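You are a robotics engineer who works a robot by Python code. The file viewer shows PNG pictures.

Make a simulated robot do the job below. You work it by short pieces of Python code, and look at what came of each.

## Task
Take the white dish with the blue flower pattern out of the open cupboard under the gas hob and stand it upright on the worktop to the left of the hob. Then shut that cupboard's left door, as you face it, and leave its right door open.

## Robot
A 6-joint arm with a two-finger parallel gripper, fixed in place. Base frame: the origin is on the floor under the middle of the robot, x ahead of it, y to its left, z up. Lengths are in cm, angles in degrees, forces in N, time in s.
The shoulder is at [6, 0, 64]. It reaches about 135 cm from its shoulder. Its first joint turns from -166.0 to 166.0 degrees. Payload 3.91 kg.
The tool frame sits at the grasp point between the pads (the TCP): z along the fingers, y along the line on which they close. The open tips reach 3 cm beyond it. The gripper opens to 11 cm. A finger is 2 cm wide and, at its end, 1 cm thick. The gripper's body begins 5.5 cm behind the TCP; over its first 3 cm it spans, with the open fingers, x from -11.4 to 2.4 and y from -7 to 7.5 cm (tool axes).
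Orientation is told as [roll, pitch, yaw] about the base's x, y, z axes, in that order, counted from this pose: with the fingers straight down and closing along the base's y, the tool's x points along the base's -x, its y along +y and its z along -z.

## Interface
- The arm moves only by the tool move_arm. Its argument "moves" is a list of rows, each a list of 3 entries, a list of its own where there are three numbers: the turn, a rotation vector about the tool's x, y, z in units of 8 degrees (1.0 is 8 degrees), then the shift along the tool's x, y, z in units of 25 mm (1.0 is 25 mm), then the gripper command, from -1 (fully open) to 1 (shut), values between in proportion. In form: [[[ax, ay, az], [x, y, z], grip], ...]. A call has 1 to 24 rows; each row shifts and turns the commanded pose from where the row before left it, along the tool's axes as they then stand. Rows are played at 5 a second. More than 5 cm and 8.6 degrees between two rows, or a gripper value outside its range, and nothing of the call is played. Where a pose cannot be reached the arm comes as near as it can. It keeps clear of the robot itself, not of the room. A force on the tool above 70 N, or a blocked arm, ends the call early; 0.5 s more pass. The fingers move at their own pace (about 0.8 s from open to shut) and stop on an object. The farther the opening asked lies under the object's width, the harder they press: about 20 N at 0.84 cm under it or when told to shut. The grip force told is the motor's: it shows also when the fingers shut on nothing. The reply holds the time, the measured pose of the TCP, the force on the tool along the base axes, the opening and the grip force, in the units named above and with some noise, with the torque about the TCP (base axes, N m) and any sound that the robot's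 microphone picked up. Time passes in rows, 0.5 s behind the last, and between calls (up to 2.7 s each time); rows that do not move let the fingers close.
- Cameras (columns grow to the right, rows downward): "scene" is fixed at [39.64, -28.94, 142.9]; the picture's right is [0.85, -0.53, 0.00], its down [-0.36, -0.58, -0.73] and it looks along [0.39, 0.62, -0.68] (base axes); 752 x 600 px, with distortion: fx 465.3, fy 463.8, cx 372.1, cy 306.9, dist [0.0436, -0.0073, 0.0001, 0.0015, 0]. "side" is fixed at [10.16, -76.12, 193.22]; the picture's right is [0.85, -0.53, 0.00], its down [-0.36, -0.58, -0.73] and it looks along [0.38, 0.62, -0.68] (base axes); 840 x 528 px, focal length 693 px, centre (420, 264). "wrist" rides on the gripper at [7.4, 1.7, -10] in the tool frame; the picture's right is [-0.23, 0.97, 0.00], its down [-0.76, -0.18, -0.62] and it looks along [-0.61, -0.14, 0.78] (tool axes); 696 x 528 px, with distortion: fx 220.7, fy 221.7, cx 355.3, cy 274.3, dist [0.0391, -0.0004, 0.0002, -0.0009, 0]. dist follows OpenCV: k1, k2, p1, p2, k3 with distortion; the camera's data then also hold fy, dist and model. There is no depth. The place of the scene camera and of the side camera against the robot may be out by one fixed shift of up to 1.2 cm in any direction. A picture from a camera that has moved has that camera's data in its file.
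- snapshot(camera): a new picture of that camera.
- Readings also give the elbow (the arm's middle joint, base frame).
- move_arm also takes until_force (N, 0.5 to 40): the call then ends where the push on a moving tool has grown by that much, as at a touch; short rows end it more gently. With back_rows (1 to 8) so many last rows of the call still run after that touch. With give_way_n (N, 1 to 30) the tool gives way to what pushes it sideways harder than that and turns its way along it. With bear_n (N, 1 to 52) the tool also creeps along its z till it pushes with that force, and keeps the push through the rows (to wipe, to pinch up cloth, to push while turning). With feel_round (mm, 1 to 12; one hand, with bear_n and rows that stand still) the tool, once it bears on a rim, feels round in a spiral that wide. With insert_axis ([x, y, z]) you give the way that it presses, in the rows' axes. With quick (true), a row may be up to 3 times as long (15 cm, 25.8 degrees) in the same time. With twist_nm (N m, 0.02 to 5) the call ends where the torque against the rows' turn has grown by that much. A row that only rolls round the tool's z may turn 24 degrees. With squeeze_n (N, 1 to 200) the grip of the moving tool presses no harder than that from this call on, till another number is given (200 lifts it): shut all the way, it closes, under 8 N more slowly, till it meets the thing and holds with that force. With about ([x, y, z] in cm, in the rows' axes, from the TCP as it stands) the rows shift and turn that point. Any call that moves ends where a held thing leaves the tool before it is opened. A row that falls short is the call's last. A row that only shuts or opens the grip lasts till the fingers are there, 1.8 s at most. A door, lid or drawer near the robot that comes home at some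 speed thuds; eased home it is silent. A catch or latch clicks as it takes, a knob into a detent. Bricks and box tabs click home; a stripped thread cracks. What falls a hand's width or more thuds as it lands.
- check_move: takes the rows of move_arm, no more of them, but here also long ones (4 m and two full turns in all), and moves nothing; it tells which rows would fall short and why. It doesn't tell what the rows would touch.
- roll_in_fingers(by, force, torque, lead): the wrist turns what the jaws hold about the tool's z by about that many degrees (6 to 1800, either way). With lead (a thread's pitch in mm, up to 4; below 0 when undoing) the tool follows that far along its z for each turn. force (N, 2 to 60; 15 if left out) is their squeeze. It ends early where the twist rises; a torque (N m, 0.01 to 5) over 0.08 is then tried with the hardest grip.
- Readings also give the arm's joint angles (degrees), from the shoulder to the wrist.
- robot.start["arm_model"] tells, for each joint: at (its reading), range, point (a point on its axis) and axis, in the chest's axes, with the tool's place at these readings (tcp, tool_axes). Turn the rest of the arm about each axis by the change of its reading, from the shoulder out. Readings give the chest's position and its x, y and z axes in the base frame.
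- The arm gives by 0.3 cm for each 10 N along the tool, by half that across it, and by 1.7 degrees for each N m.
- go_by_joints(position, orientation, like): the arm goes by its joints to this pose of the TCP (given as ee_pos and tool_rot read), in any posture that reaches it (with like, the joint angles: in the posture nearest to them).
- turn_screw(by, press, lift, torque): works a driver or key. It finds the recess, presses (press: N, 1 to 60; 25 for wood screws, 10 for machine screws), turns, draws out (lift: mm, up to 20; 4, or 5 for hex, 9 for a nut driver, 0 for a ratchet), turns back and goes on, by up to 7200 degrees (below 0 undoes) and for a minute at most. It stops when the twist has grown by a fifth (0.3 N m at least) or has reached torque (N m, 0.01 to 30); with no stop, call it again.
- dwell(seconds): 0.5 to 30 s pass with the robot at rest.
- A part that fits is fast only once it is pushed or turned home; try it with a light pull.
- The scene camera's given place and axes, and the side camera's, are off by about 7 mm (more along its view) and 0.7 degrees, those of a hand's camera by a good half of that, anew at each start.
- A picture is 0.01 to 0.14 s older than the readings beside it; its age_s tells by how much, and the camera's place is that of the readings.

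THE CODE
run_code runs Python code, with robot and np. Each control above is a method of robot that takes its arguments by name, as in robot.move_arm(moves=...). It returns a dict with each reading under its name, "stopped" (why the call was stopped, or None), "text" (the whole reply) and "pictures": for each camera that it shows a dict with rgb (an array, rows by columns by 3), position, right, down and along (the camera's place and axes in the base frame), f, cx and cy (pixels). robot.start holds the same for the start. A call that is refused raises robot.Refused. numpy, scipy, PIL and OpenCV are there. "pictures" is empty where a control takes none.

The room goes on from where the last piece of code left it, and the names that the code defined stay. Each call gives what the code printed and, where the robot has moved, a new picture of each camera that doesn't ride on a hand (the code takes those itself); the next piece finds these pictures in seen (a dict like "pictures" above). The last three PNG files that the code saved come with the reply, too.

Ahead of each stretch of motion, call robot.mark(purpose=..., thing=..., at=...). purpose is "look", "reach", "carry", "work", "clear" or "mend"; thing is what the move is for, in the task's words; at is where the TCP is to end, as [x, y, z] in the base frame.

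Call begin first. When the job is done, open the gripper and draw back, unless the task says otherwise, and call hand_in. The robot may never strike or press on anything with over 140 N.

Request:
begin()

```text
The code runs in /workdir/runs/start0.
time: 0.0
ee_pos: [37.75, 49.39, 103.43]
tool_rot: [0.0, 0.1, 0.0]
wrist_force: [0.6, 0.3, 0.0]
wrist_torque: [-0.01, 0.01, -0.03]
grip_width: 11.0
grip_force: 0.1
joint angles: [-57.3, -1.2, 0.0, 95.3, 0.0, 85.8, 57.3]
elbow: [8.08, 2.99, 123.46]
chest position: [6.07, 0.07, 64.05]
chest axes: [[1.0, -0.0002, -0.002], [0.0002, 1.0, -0.0017], [0.002, 0.0017, 1.0]]
at 0 s; pictures: scene, side
```

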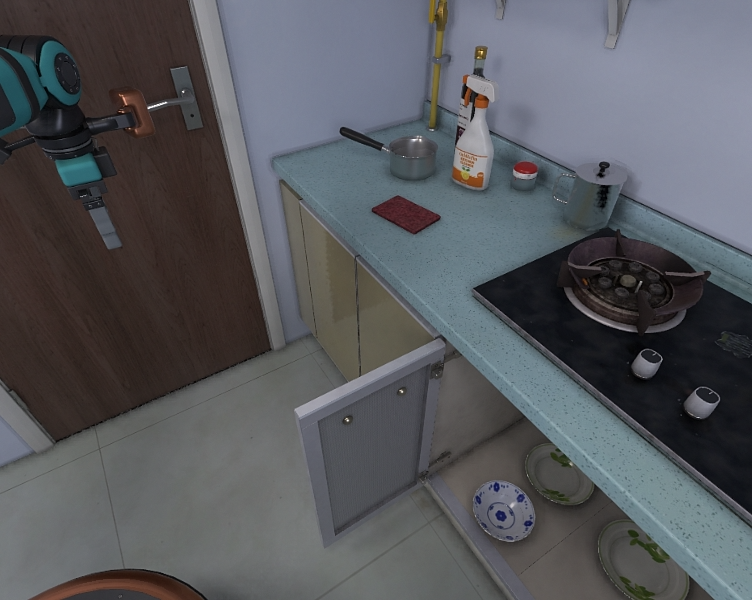

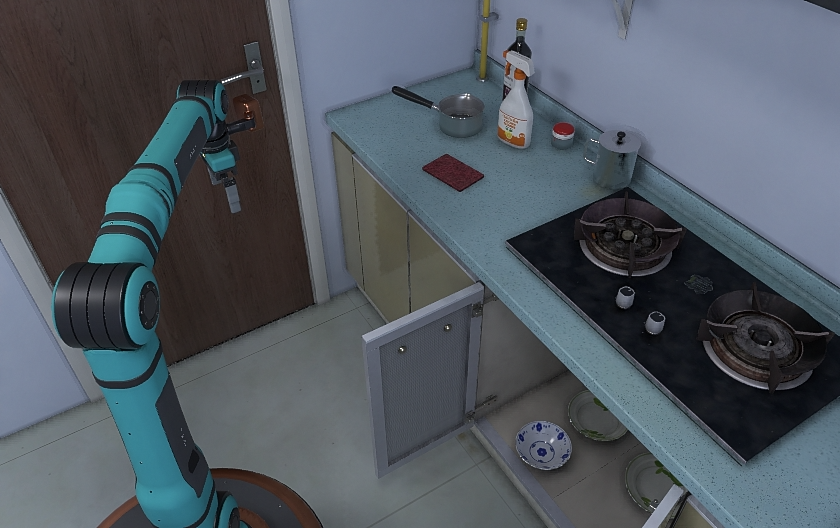

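```python
import pprint
s=robot.start
for k,v in s.items():
    if k!='pictures': print(k, v if k!='arm_model' else pprint.pformat(v))
for c,p in s['pictures'].items():
    print(c,{k:(v if k!='rgb' else v.shape) for k,v in p.items()})
w=robot.snapshot(camera='wrist')
print(w.keys())
for c,p in w['pictures'].items():
    print(c,{k:(v if k!='rgb' else v.shape) for k,v in p.items()})
from PIL import Image
Image.fromarray(w['pictures']['wrist']['rgb']).save('w0.png')
Image.fromarray(s['pictures']['scene']['rgb']).crop((270,300,752,600)).resize((1446,900),Image.LANCZOS).save('sc.png')
Image.fromarray(s['pictures']['side']['rgb']).crop((340,250,760,528)).resize((1470,973),Image.LANCZOS).save('si.png')
```

```text
stopped None
text time: 0.0
ee_pos: [37.75, 49.39, 103.43]
tool_rot: [0.0, 0.1, 0.0]
wrist_force: [0.6, 0.3, 0.0]
wrist_torque: [-0.01, 0.01, -0.03]
grip_width: 11.0
grip_force: 0.1
joint angles: [-57.3, -1.2, 0.0, 95.3, 0.0, 85.8, 57.3]
elbow: [8.08, 2.99, 123.46]
chest position: [6.07, 0.07, 64.05]
chest axes: [[1.0, -0.0002, -0.002], [0.0002, 1.0, -0.0017], [0.002, 0.0017, 1.0]]
time 0.0
ee_pos [37.75, 49.39, 103.43]
tool_rot [0.0, 0.1, 0.0]
wrist_force [0.6, 0.3, 0.0]
wrist_torque [-0.01, 0.01, -0.03]
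grip_width 11.0
grip_force 0.1
joint angles [-57.3, -1.2, 0.0, 95.3, 0.0, 85.8, 57.3]
elbow [8.08, 2.99, 123.46]
chest position [6.07, 0.07, 64.05]
chest axes [[1.0, -0.0002, -0.002], [0.0002, 1.0, -0.0017], [0.002, 0.0017, 1.0]]
arm_model {'at': [-57.32, -1.16, 0.0, 95.25, -0.03, 85.83, 57.34],
 'axis': [[0.002, 0.0017, -1.0],
          [-0.8417, 0.5399, -0.0008],
          [0.0, 0.0, 0.0],
          [-0.8417, 0.5399, -0.0008],
          [0.5386, 0.8397, -0.069],
          [-0.8418, 0.5399, -0.0013],
          [0.0031, 0.0024, -1.0]],
 'point': [[-0.1, -0.08, -14.94],
           [-0.13, -0.11, 0.06],
           [-0.36, -0.44, 17.84],
           [1.6, 2.68, 59.43],
           [11.2, 17.65, 62.84],
           [31.24, 48.9, 60.27],
           [31.27, 48.91, 53.27]],
 'range': [[-164.0, 164.0],
           [-84.0, 118.0],
           [0.0, 0.0],
           [2.0, 147.0],
           [-164.0, 164.0],
           [-115.0, 115.0],
           [-172.0, 172.0]],
 'slides': [False, False, False, False, False, False, False],
 'tcp': [31.31, 48.95, 39.77],
 'tool_axes': [[-1.0, 0.0002, -0.0031],
               [0.0002, 1.0, 0.0024],
               [0.0031, 0.0024, -1.0]]}
scene {'position': array([ 39.64, -28.94, 142.9 ]), 'right': array([ 0.8489, -0.5285,  0.    ]), 'down': array([-0.3606, -0.5791, -0.7312]), 'along': array([ 0.3865,  0.6207, -0.6822]), 'f': 465.3, 'cx': 372.1, 'cy': 306.9, 'fy': 463.8, 'dist': array([ 0.0436, -0.0073,  0.0001,  0.0015,  0.    ]), 'model': 'radial', 'age_s': 0.09, 'rgb': (600, 752, 3)}
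wrist {'position': array([ 30.27,  51.05, 113.35]), 'right': array([ 0.2279,  0.9736, -0.0022]), 'down': array([ 0.7625, -0.177 ,  0.6223]), 'along': array([ 0.6054, -0.1436, -0.7828]), 'f': 220.7, 'cx': 355.3, 'cy': 274.3, 'fy': 221.7, 'dist': array([ 0.0391, -0.0004,  0.0002, -0.0009,  0.    ]), 'model': 'radial', 'age_s': 0.023, 'rgb': (528, 696, 3)}
side {'position': array([ 10.16, -76.12, 193.22]), 'right': array([ 0.8497, -0.5273,  0.    ]), 'down': array([-0.3605, -0.581 , -0.7297]), 'along': array([ 0.3848,  0.6201, -0.6837]), 'f': 693.2, 'cx': 420.0, 'cy': 264.0, 'age_s': 0.063, 'rgb': (528, 840, 3)}
dict_keys(['stopped', 'text', 'taken', 'pictures'])
wrist {'position': array([ 30.27,  51.05, 113.35]), 'right': array([ 0.2279,  0.9736, -0.0022]), 'down': array([ 0.7625, -0.177 ,  0.6223]), 'along': array([ 0.6054, -0.1436, -0.7828]), 'f': 220.7, 'cx': 355.3, 'cy': 274.3, 'fy': 221.7, 'dist': array([ 0.0391, -0.0004,  0.0002, -0.0009,  0.    ]), 'model': 'radial', 'age_s': 0.023, 'rgb': (528, 696, 3)}
at 0 s; pictures: w0.png, sc.png, si.png
```

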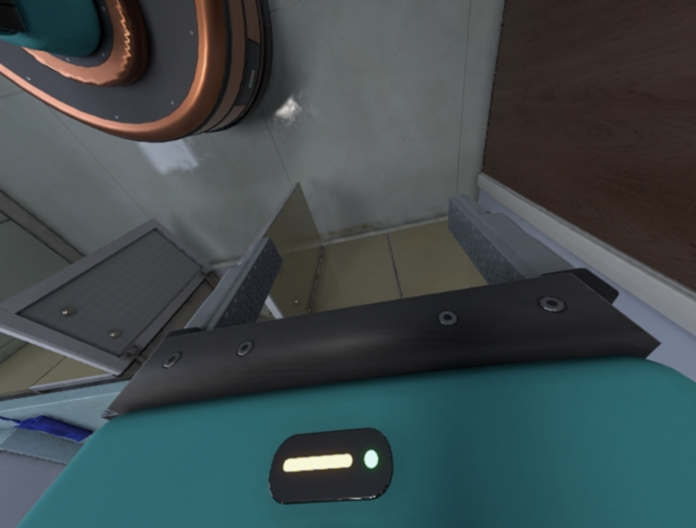

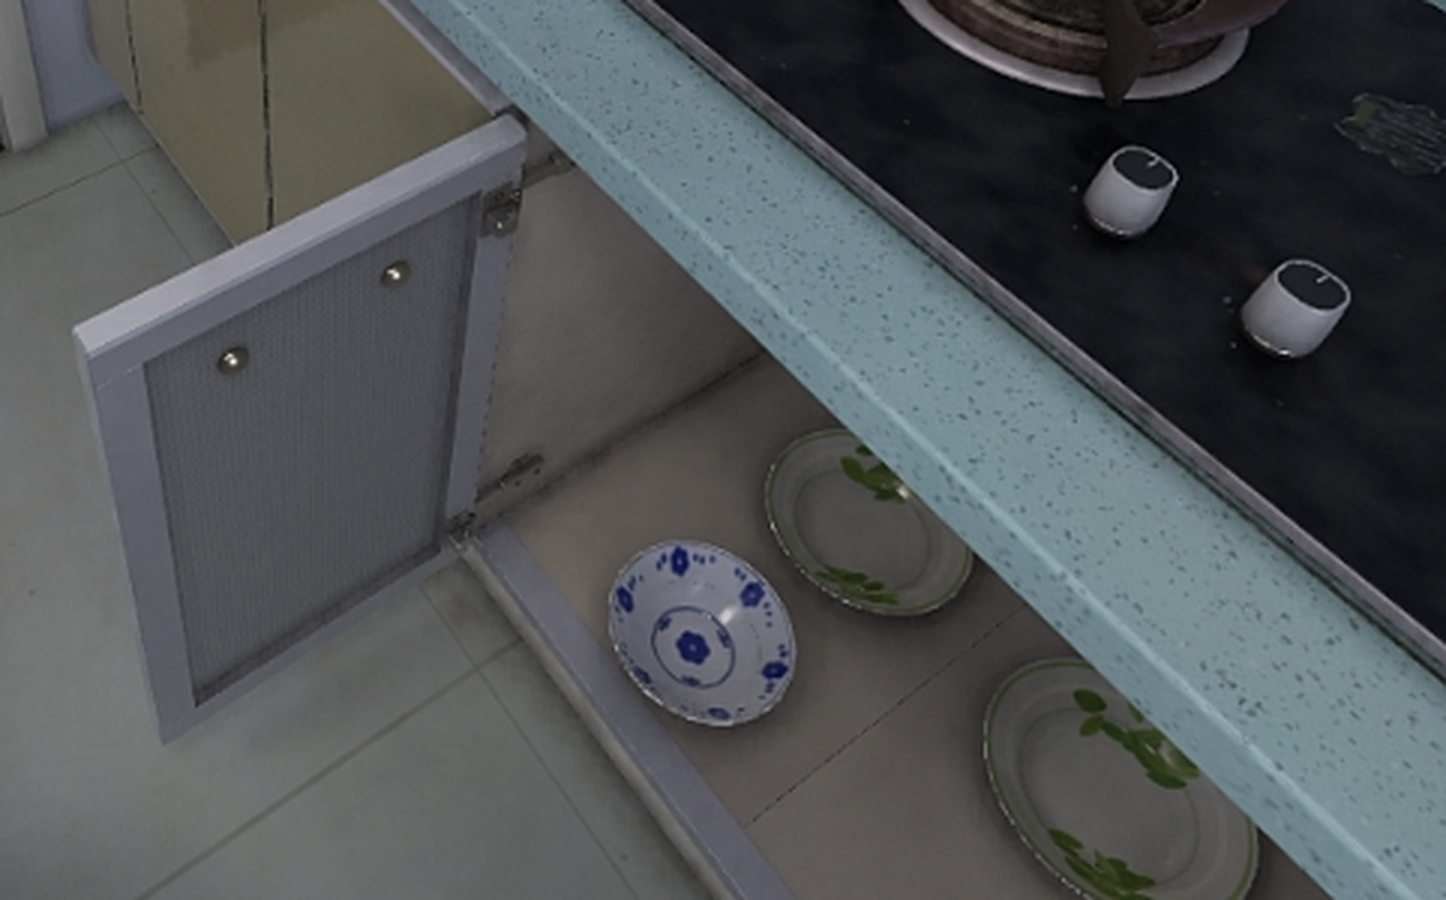

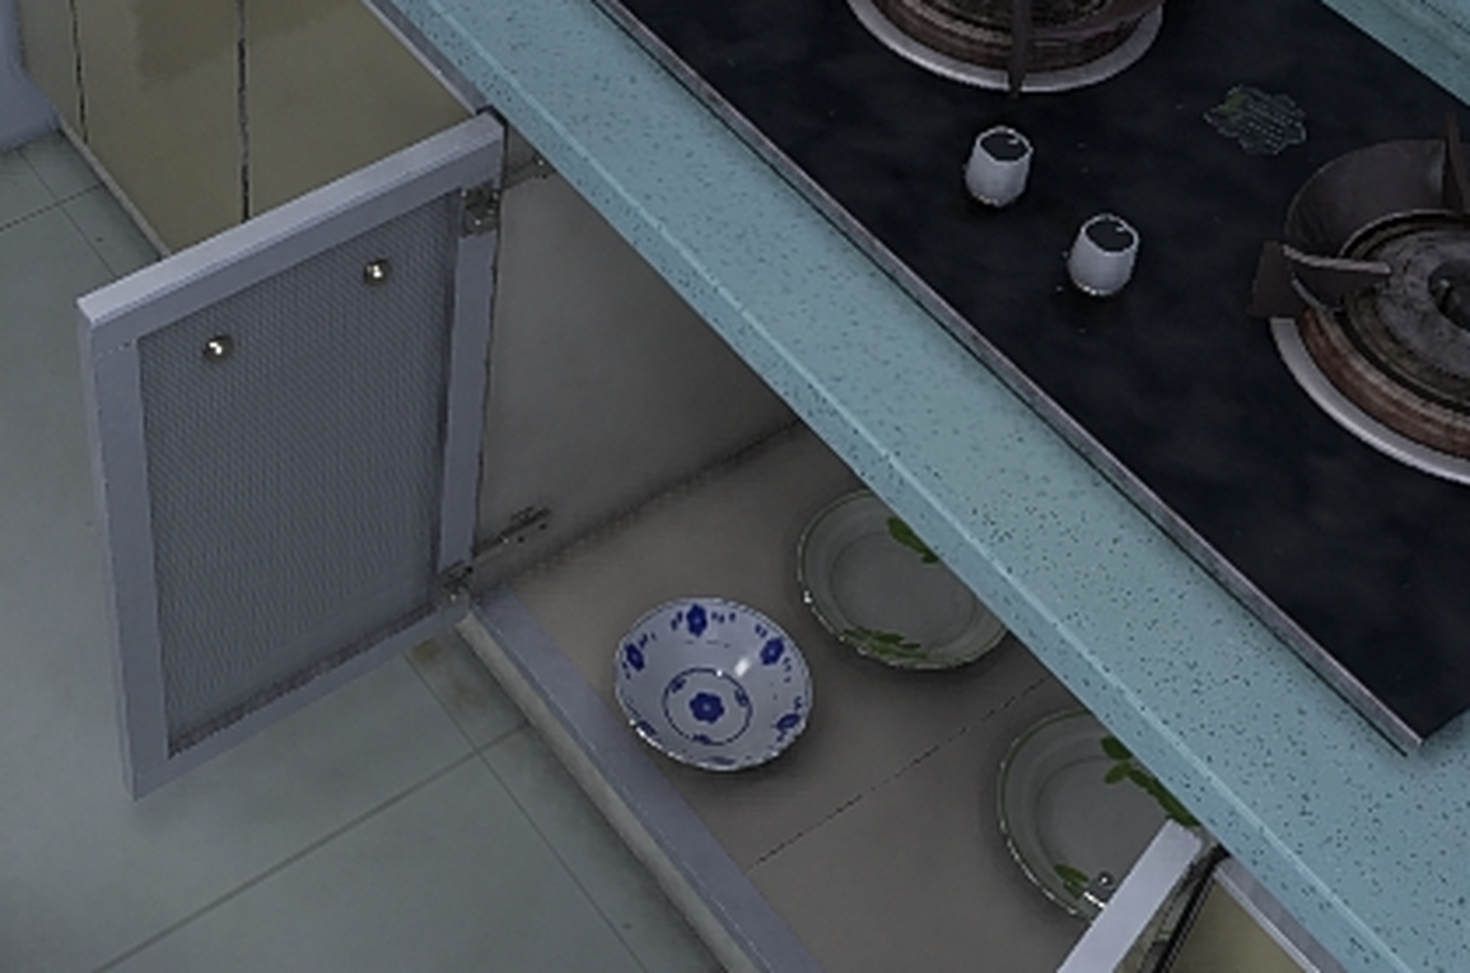

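```python
import cv2
from scipy.spatial.transform import Rotation as Rot
from scipy.optimize import least_squares
from PIL import ImageDraw
np.set_printoptions(precision=2,suppress=True)
def Kof(p): return np.array([[p['f'],0,p['cx']],[0,p.get('fy',p['f']),p['cy']],[0,0,1.]])
def Rof(p): return np.array([p['right'],p['down'],p['along']])
def ray(p,uv):
    d=p.get('dist',np.zeros(5))
    x=cv2.undistortPointsIter(np.array(uv,float).reshape(-1,1,2),Kof(p),np.array(d,float),None,None,(cv2.TERM_CRITERIA_COUNT|cv2.TERM_CRITERIA_EPS,50,1e-9)).reshape(-1,2)
    v=np.c_[x,np.ones(len(x))]@Rof(p)
    v/=np.linalg.norm(v,axis=1)[:,None]
    return v[0] if np.ndim(uv)==1 else v
def proj(p,X):
    X=np.array(X,float); one=X.ndim==1
    c=(X.reshape(-1,3)-p['position'])@Rof(p).T
    uv,_=cv2.projectPoints(c,np.zeros(3),np.zeros(3),Kof(p),np.array(p.get('dist',np.zeros(5)),float))
    uv=uv.reshape(-1,2)
    return uv[0] if one else uv
def onz(p,uv,z,ax=2):
    d=ray(p,uv); t=(z-p['position'][ax])/d[...,ax]
    return p['position']+d*np.expand_dims(t,-1)
def tri(*obs):
    A=np.zeros((3,3));b=np.zeros(3)
    for p,uv in obs:
        d=ray(p,uv);M=np.eye(3)-np.outer(d,d);A+=M;b+=M@p['position']
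    X=np.linalg.solve(A,b)
    return X,[np.round(proj(p,X)-uv,1) for p,uv in obs]
def snap(c,n=6):
    ps=[robot.snapshot(camera=c)['pictures'][c] for i in range(n)]
    p=dict(ps[-1]); p['rgb']=np.mean([q['rgb'] for q in ps],0).round().astype(np.uint8)
    return p
def zoom(p,box,sc,name,gain=1.0,pts=None,step=20):
    im=Image.fromarray(np.clip(p['rgb']*gain,0,255).astype(np.uint8)).crop(box).resize((int((box[2]-box[0])*sc),int((box[3]-box[1])*sc)),Image.BICUBIC)
    d=ImageDraw.Draw(im)
    for u in range((box[0]//step+1)*step,box[2],step):
        x=(u-box[0]+.5)*sc; d.line([x,0,x,8],fill='yellow'); d.text((x+2,8),str(u),fill='yellow')
    for v in range((box[1]//step+1)*step,box[3],step):
        y=(v-box[1]+.5)*sc; d.line([0,y,8,y],fill='yellow'); d.text((10,y-5),str(v),fill='yellow')
    if pts is not None:
        for u,v in pts:
            x=(u-box[0]+.5)*sc;y=(v-box[1]+.5)*sc
            d.ellipse([x-1.5,y-1.5,x+1.5,y+1.5],fill='red')
    im.save(name)
SC=snap('scene');SI=snap('side');W0=snap('wrist')
f1=lambda x,y:np.array([270+x/3-.5,300+y/3-.5])
f2=lambda x,y:np.array([340+x/3.5-.5,250+y/3.5-.5])
pairs={'door top free inner':((90,358),(92,322)),'door top free outer':((74,329),(79,299)),'door bottom free':((164,744),(135,799)),
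'screw1':((232,359),(217,347)),'screw2':((395,273),(376,271)),'door top hinge inner':((525,133),(503,128)),
'dish centre':((692,648),(706,707)),'flower top':((680,560),(697,619)),'flower r':((752,595),(772,651)),'flower l':((625,599),(634,657)),'flower rr':((774,669),(790,720)),
'tile cross':((477,668),(478,753)),'knob1':((1143,167),(1004,146)),'knob2':((1309,284),(1109,233)),'sill corner':((505,524),(510,592)),'seam sill':((745,826),(745,872))}
for k,(a,b) in pairs.items():
    print(k,*tri((SC,f1(*a)),(SI,f2(*b))))
for k,(a,b) in {'hob FL':((473,289),(506,241)),'top far corner':((272,160),(326,113)),'pad a':((372,209),(423,167)),'pad b':((398,196),(446,154)),'pad c':((440,216),(484,175)),'pad d':((414,232),(460,190))}.items():
    print(k,*tri((SC,np.array(a)),(SI,np.array(b))))
zoom(W0,(0,150,400,450),3.5,'w0.png',1.5)
zoom(SC,(250,0,752,360),3,'sc.png',1.2)
zoom(SI,(300,0,840,380),2.8,'si.png',1.2)
```

```text
door top free inner [52.55 14.66 76.63] [array([-0.4, -0.2]), array([0.3, 0.1])]
door top free outer [52.53 16.41 77.18] [array([0., 0.]), array([-0. , -0.1])]
door bottom free [53.58 16.56 15.26] [array([0.5, 0.1]), array([-0.5, -0.2])]
screw1 [62.26 16.33 66.47] [array([0.5, 0.1]), array([-0.4, -0.2])]
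screw2 [75.28 16.73 65.96] [array([ 1.1, -0.3]), array([-0.9,  0.2])]
door top hinge inner [86.6  18.05 72.62] [array([ 1.2, -1.6]), array([-1. ,  1.3])]
dish centre [98.15 -0.97 14.64] [array([ 1. , -0.6]), array([-0.9,  0.5])]
flower top [101.7    5.01  17.13] [array([ 0.9, -0.5]), array([-0.8,  0.4])]
flower r [105.    -0.81  17.16] [array([ 1. , -0.7]), array([-0.9,  0.6])]
flower l [94.8   4.82 17.3 ] [array([ 0.9, -0.4]), array([-0.8,  0.3])]
flower rr [102.15  -6.45  16.7 ] [array([ 1.2, -0.8]), array([-1.1,  0.7])]
tile cross [84.26 11.09  2.7 ] [array([ 0.8, -0.2]), array([-0.8,  0.1])]
knob1 [103.99  -9.88  85.76] [array([ 0.3, -1.3]), array([-0.2,  0.9])]
knob2 [103.83 -18.74  85.96] [array([ 0.6, -2. ]), array([-0.4,  1.3])]
sill corner [91.38 17.41 13.73] [array([ 0.9, -0.3]), array([-0.8,  0.2])]
seam sill [ 92.24 -13.61  13.02] [array([ 0.7, -0.4]), array([-0.6,  0.3])]
hob FL [97.06 23.14 78.83] [array([-0.1, -1.1]), array([0.1, 0.9])]
top far corner [ 86.09 103.45  77.84] [array([ 1.3, -1. ]), array([-1.3,  0.9])]
pad a [97.95 64.24 76.56] [array([ 1.1, -0. ]), array([-1., -0.])]
pad b [107.07  65.63  77.03] [array([0.3, 0.1]), array([-0.2, -0.1])]
pad c [110.38  51.05  77.16] [array([0.2, 0.2]), array([-0.2, -0.2])]
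pad d [102.18  50.97  75.17] [array([0.3, 0.2]), array([-0.3, -0.2])]
at 0 s; pictures: w0.png, sc.png, si.png
```

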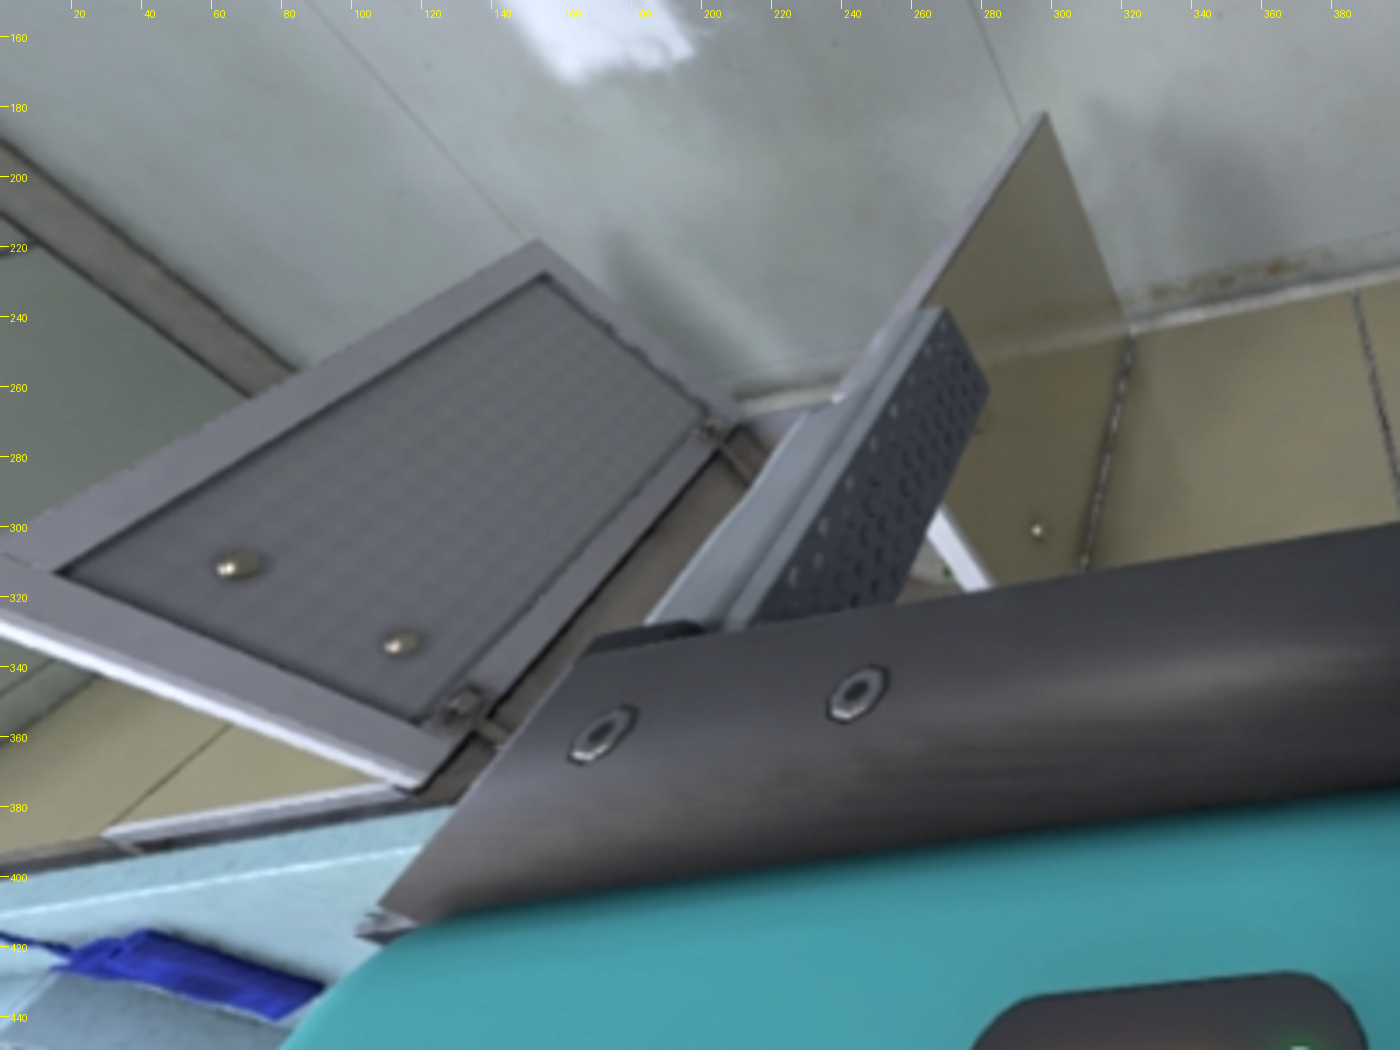

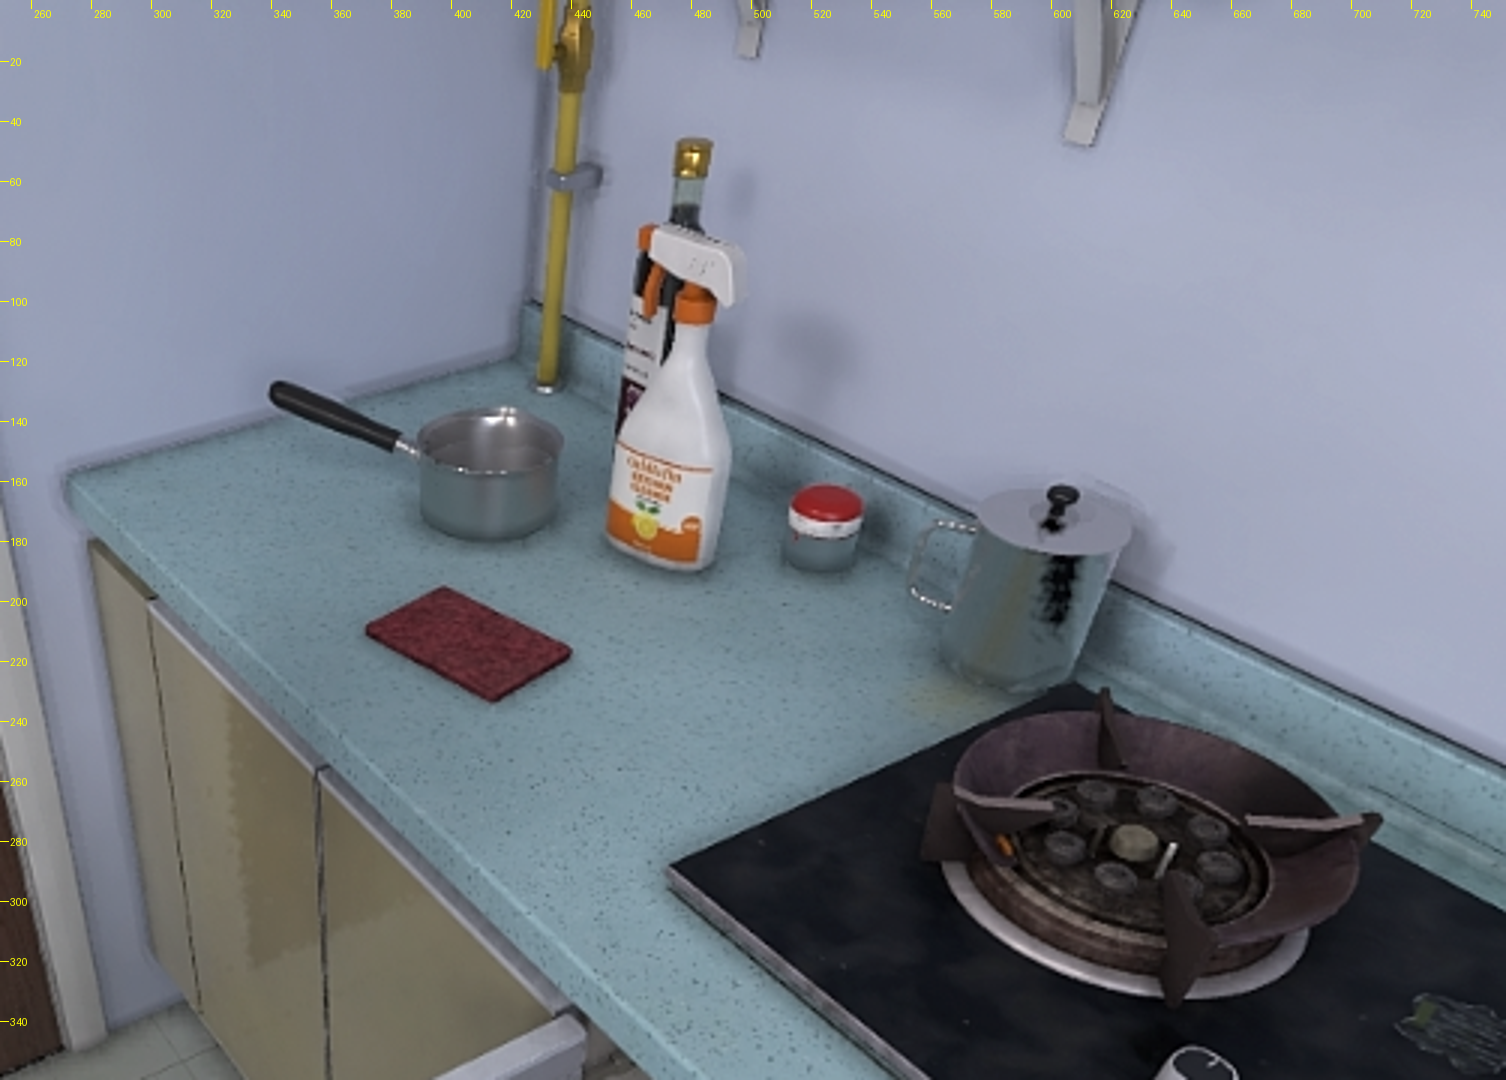

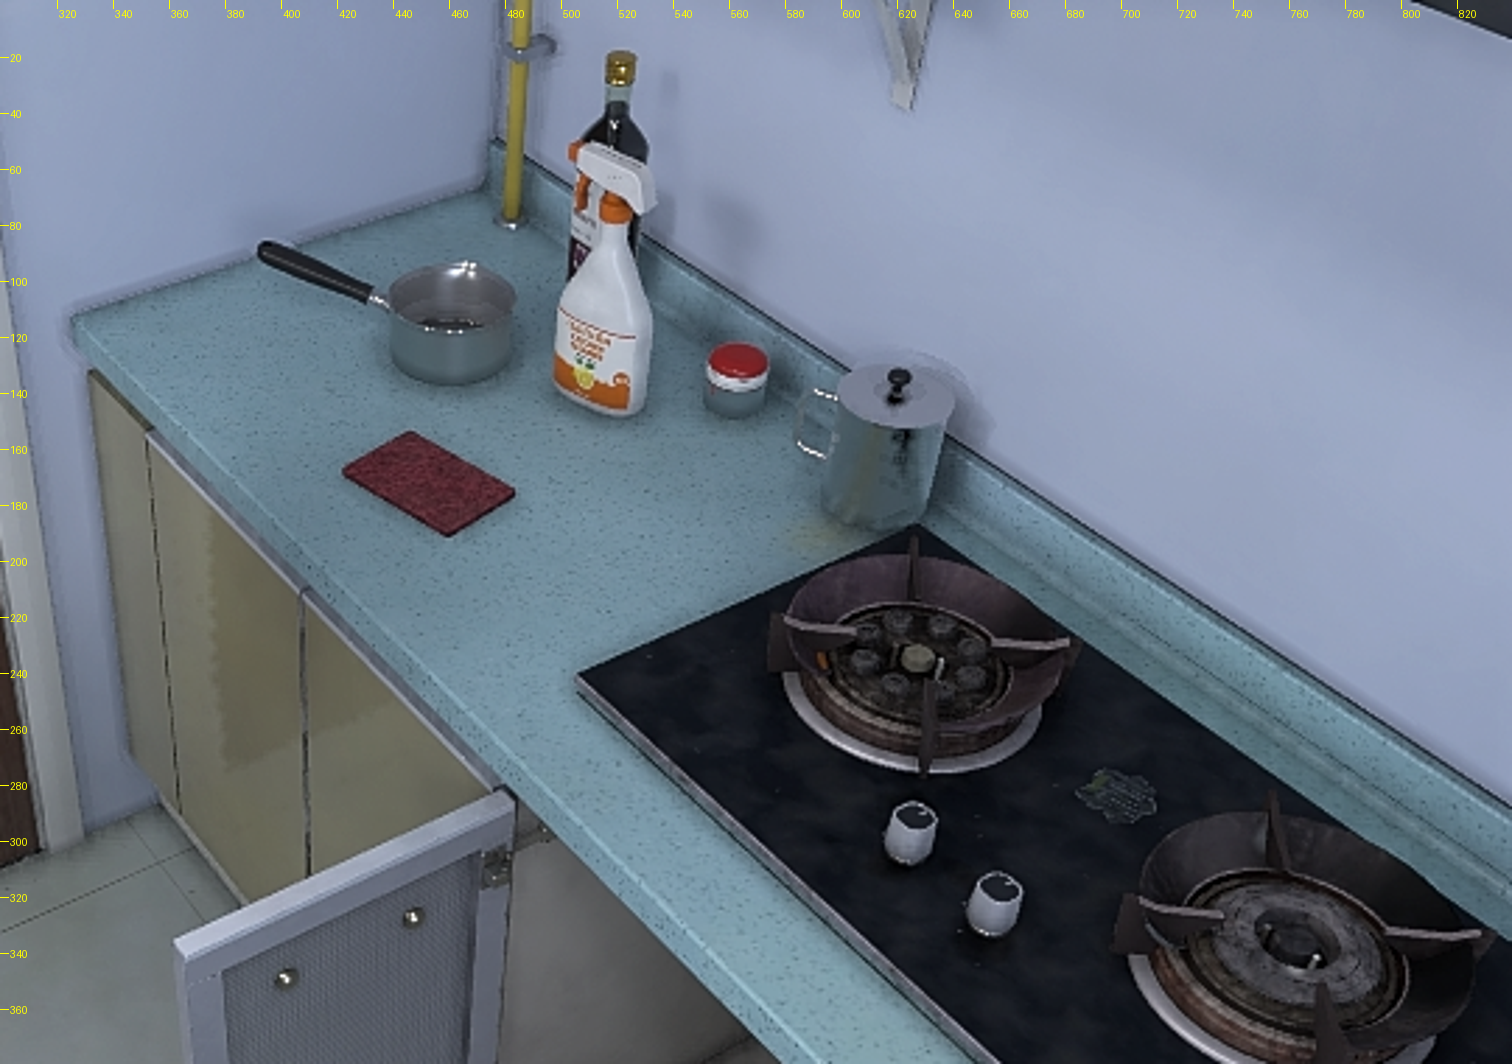

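```python
zoom(SC,(455,465,555,560),10,'sc.png',1.6,step=10)
zoom(SI,(495,400,595,495),10,'si.png',1.6,step=10)
zoom(SI,(520,400,760,528),6,'si2.png',1.6,step=10)
```

```text
at 0 s; pictures: sc.png, si.png, si2.png
```

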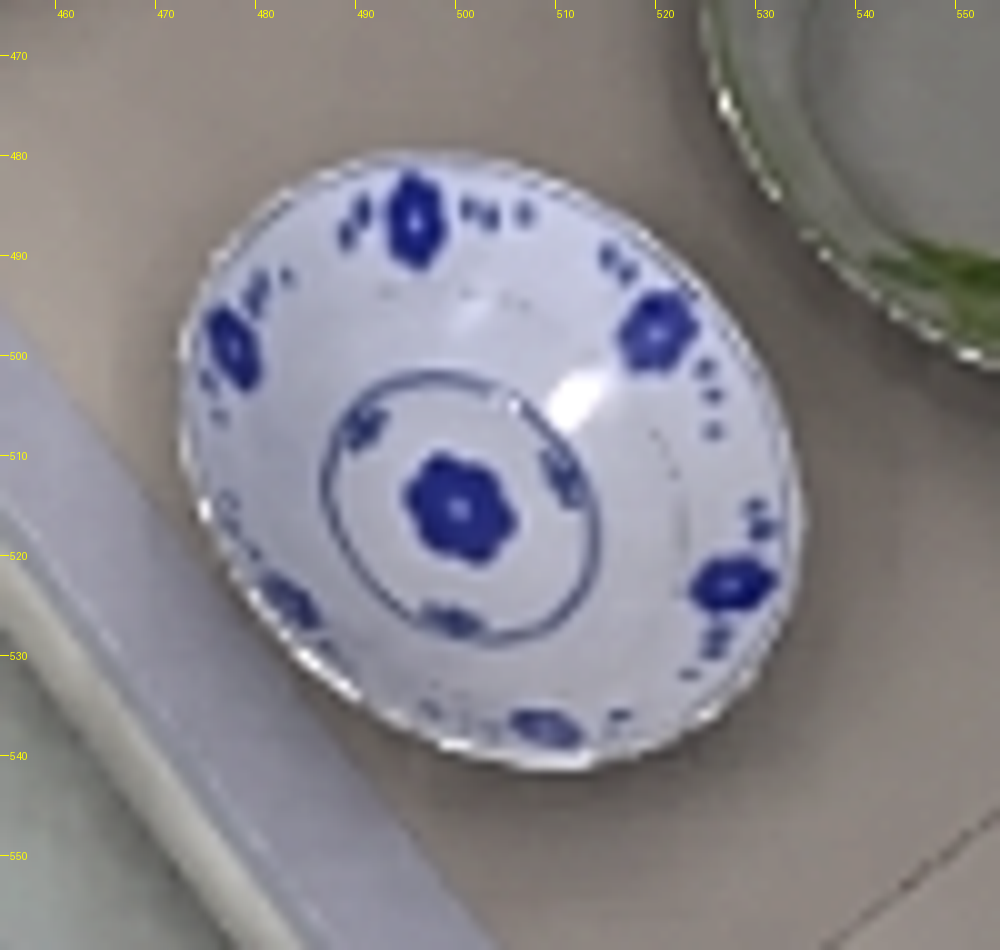

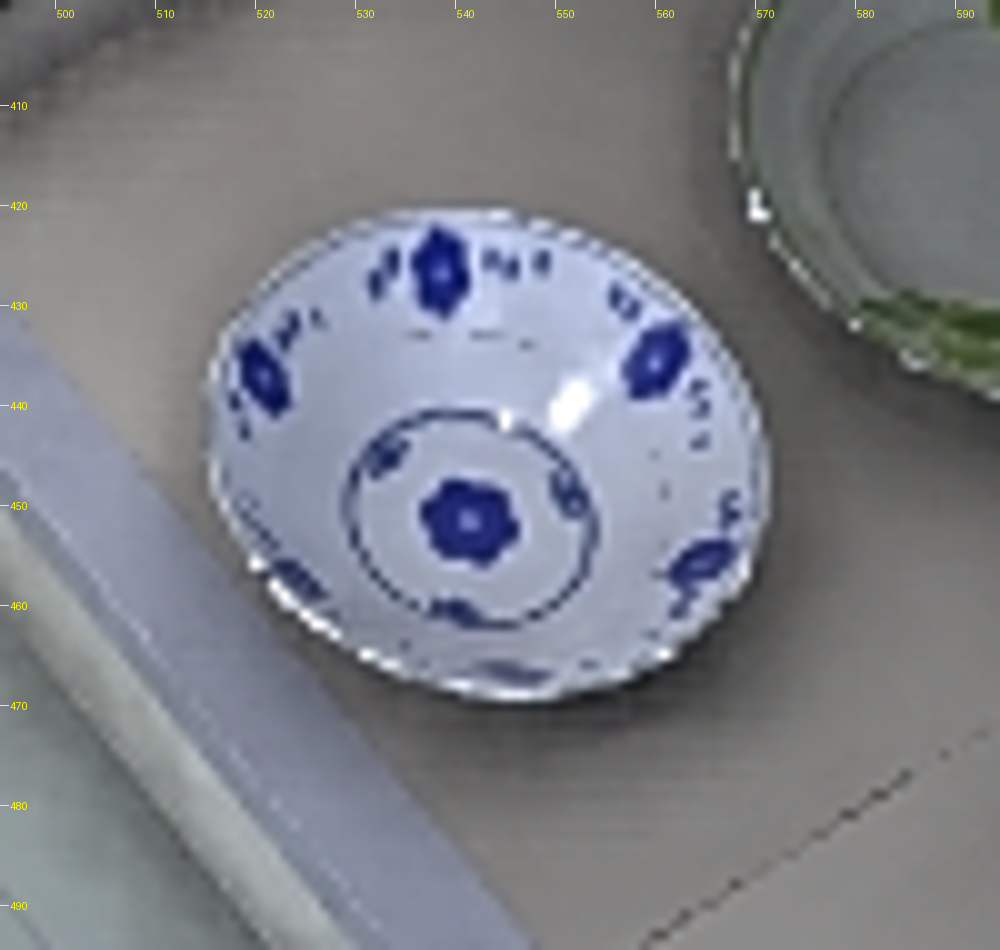

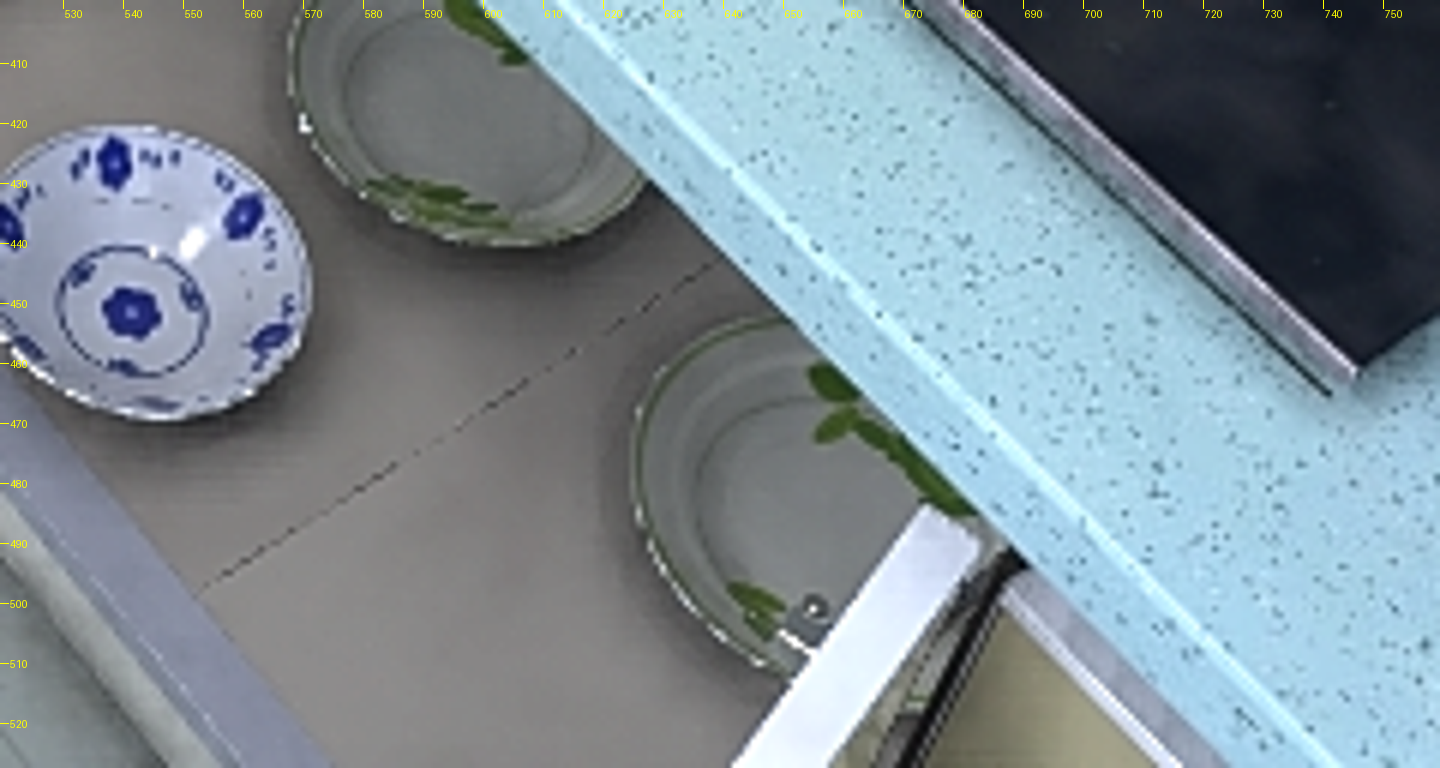

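```python
def Rt(rpy): return Rot.from_euler('xyz',rpy,degrees=True).as_matrix()@np.diag([-1.,1,-1])
P0=np.array(s['ee_pos']);R0=Rt(s['tool_rot'])
import itertools
box=np.array(list(itertools.product([-11.4,2.4],[-7,7.5],[-5.5,-8.5]))+[[0,0,0],[7.4,1.7,-10],[0,5.5,3],[0,-5.5,3]])
pts=P0+box@R0.T
zoom(SC,(0,10,220,270),4.5,'sc.png',1.5,pts=proj(SC,pts))
zoom(SI,(130,50,300,230),6,'si.png',1.5,pts=proj(SI,pts))
zoom(SI,(0,150,420,528),3,'si2.png',1.5)
```

```text
at 0 s; pictures: sc.png, si.png, si2.png
```

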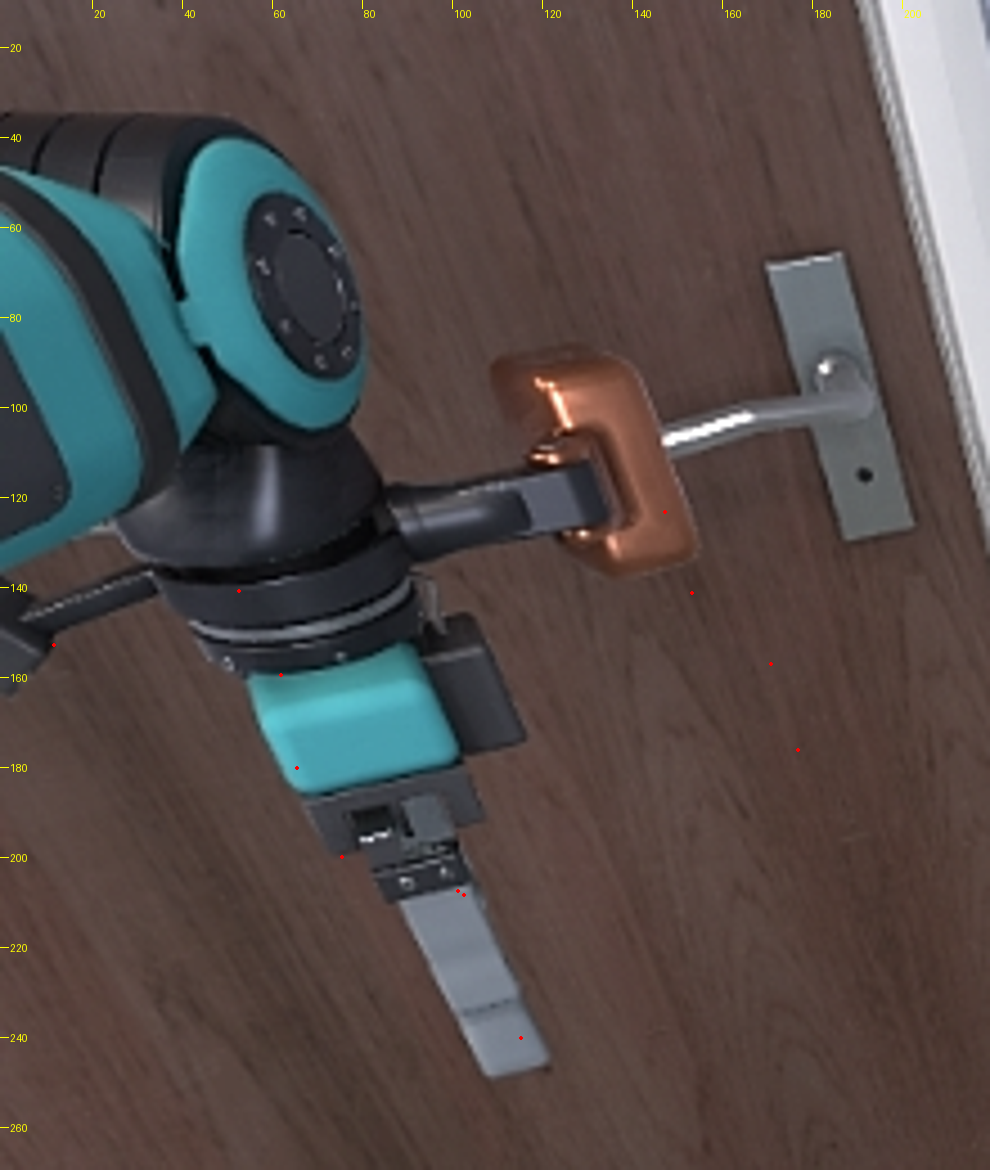

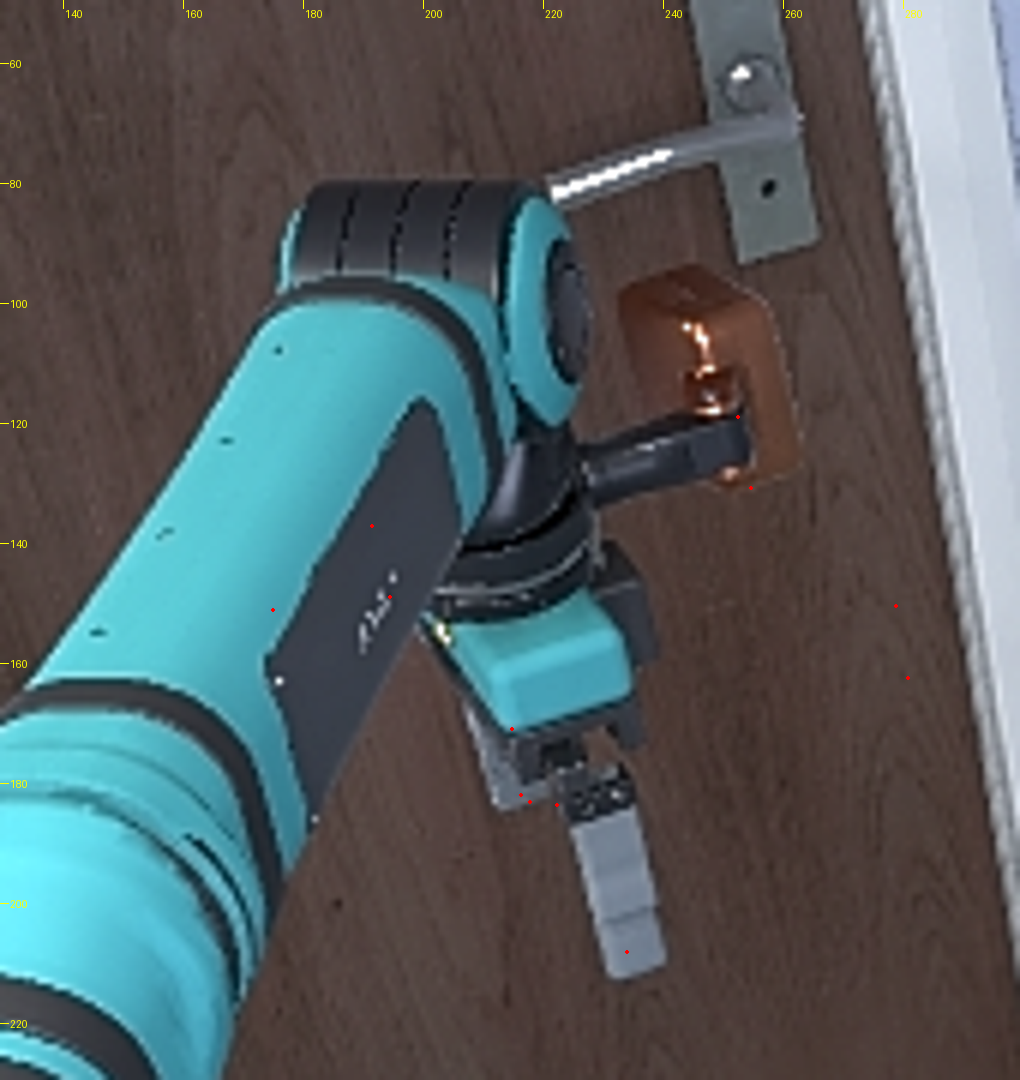

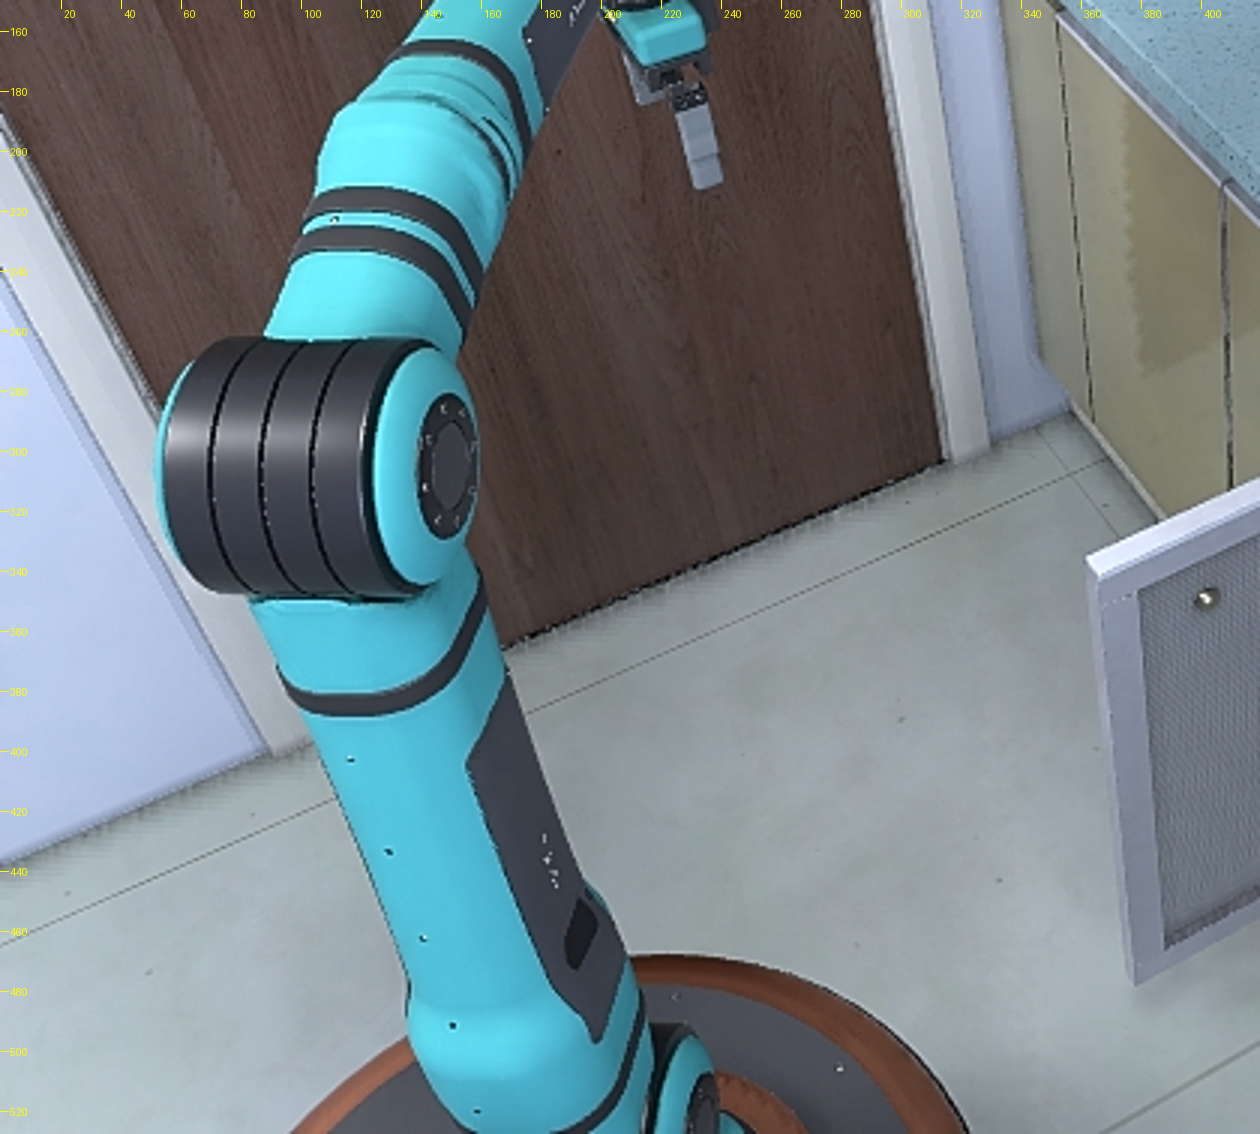

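```python
zoom(SC,(270,320,470,560),5,'sc.png',1.6,step=10)
zoom(SI,(330,270,520,490),5,'si.png',1.6,step=10)
fp=P0+np.array([[x,y,3] for x in(-1,1) for y in(-5.5,5.5,-6.5,6.5)])@R0.T
print(proj(SC,fp),proj(SI,fp),proj(W0,fp))
zoom(W0,(200,150,560,350),4,'w0.png',1.5,pts=proj(W0,fp))
```

```text
[[122.25 238.34]
 [109.03 206.93]
 [123.56 241.48]
 [107.94 204.32]
 [108.41 242.16]
 [ 96.21 210.09]
 [109.62 245.37]
 [ 95.2  207.44]] [[238.42 206.63]
 [220.55 180.68]
 [240.13 209.1 ]
 [219.   178.44]
 [229.52 209.69]
 [211.95 183.48]
 [231.2  212.19]
 [210.43 181.21]] [[287.03 270.04]
 [441.37 240.02]
 [274.35 272.47]
 [457.3  236.88]
 [274.65 247.13]
 [441.78 211.61]
 [261.01 249.94]
 [459.23 207.79]]
at 0 s; pictures: sc.png, si.png, w0.png
```

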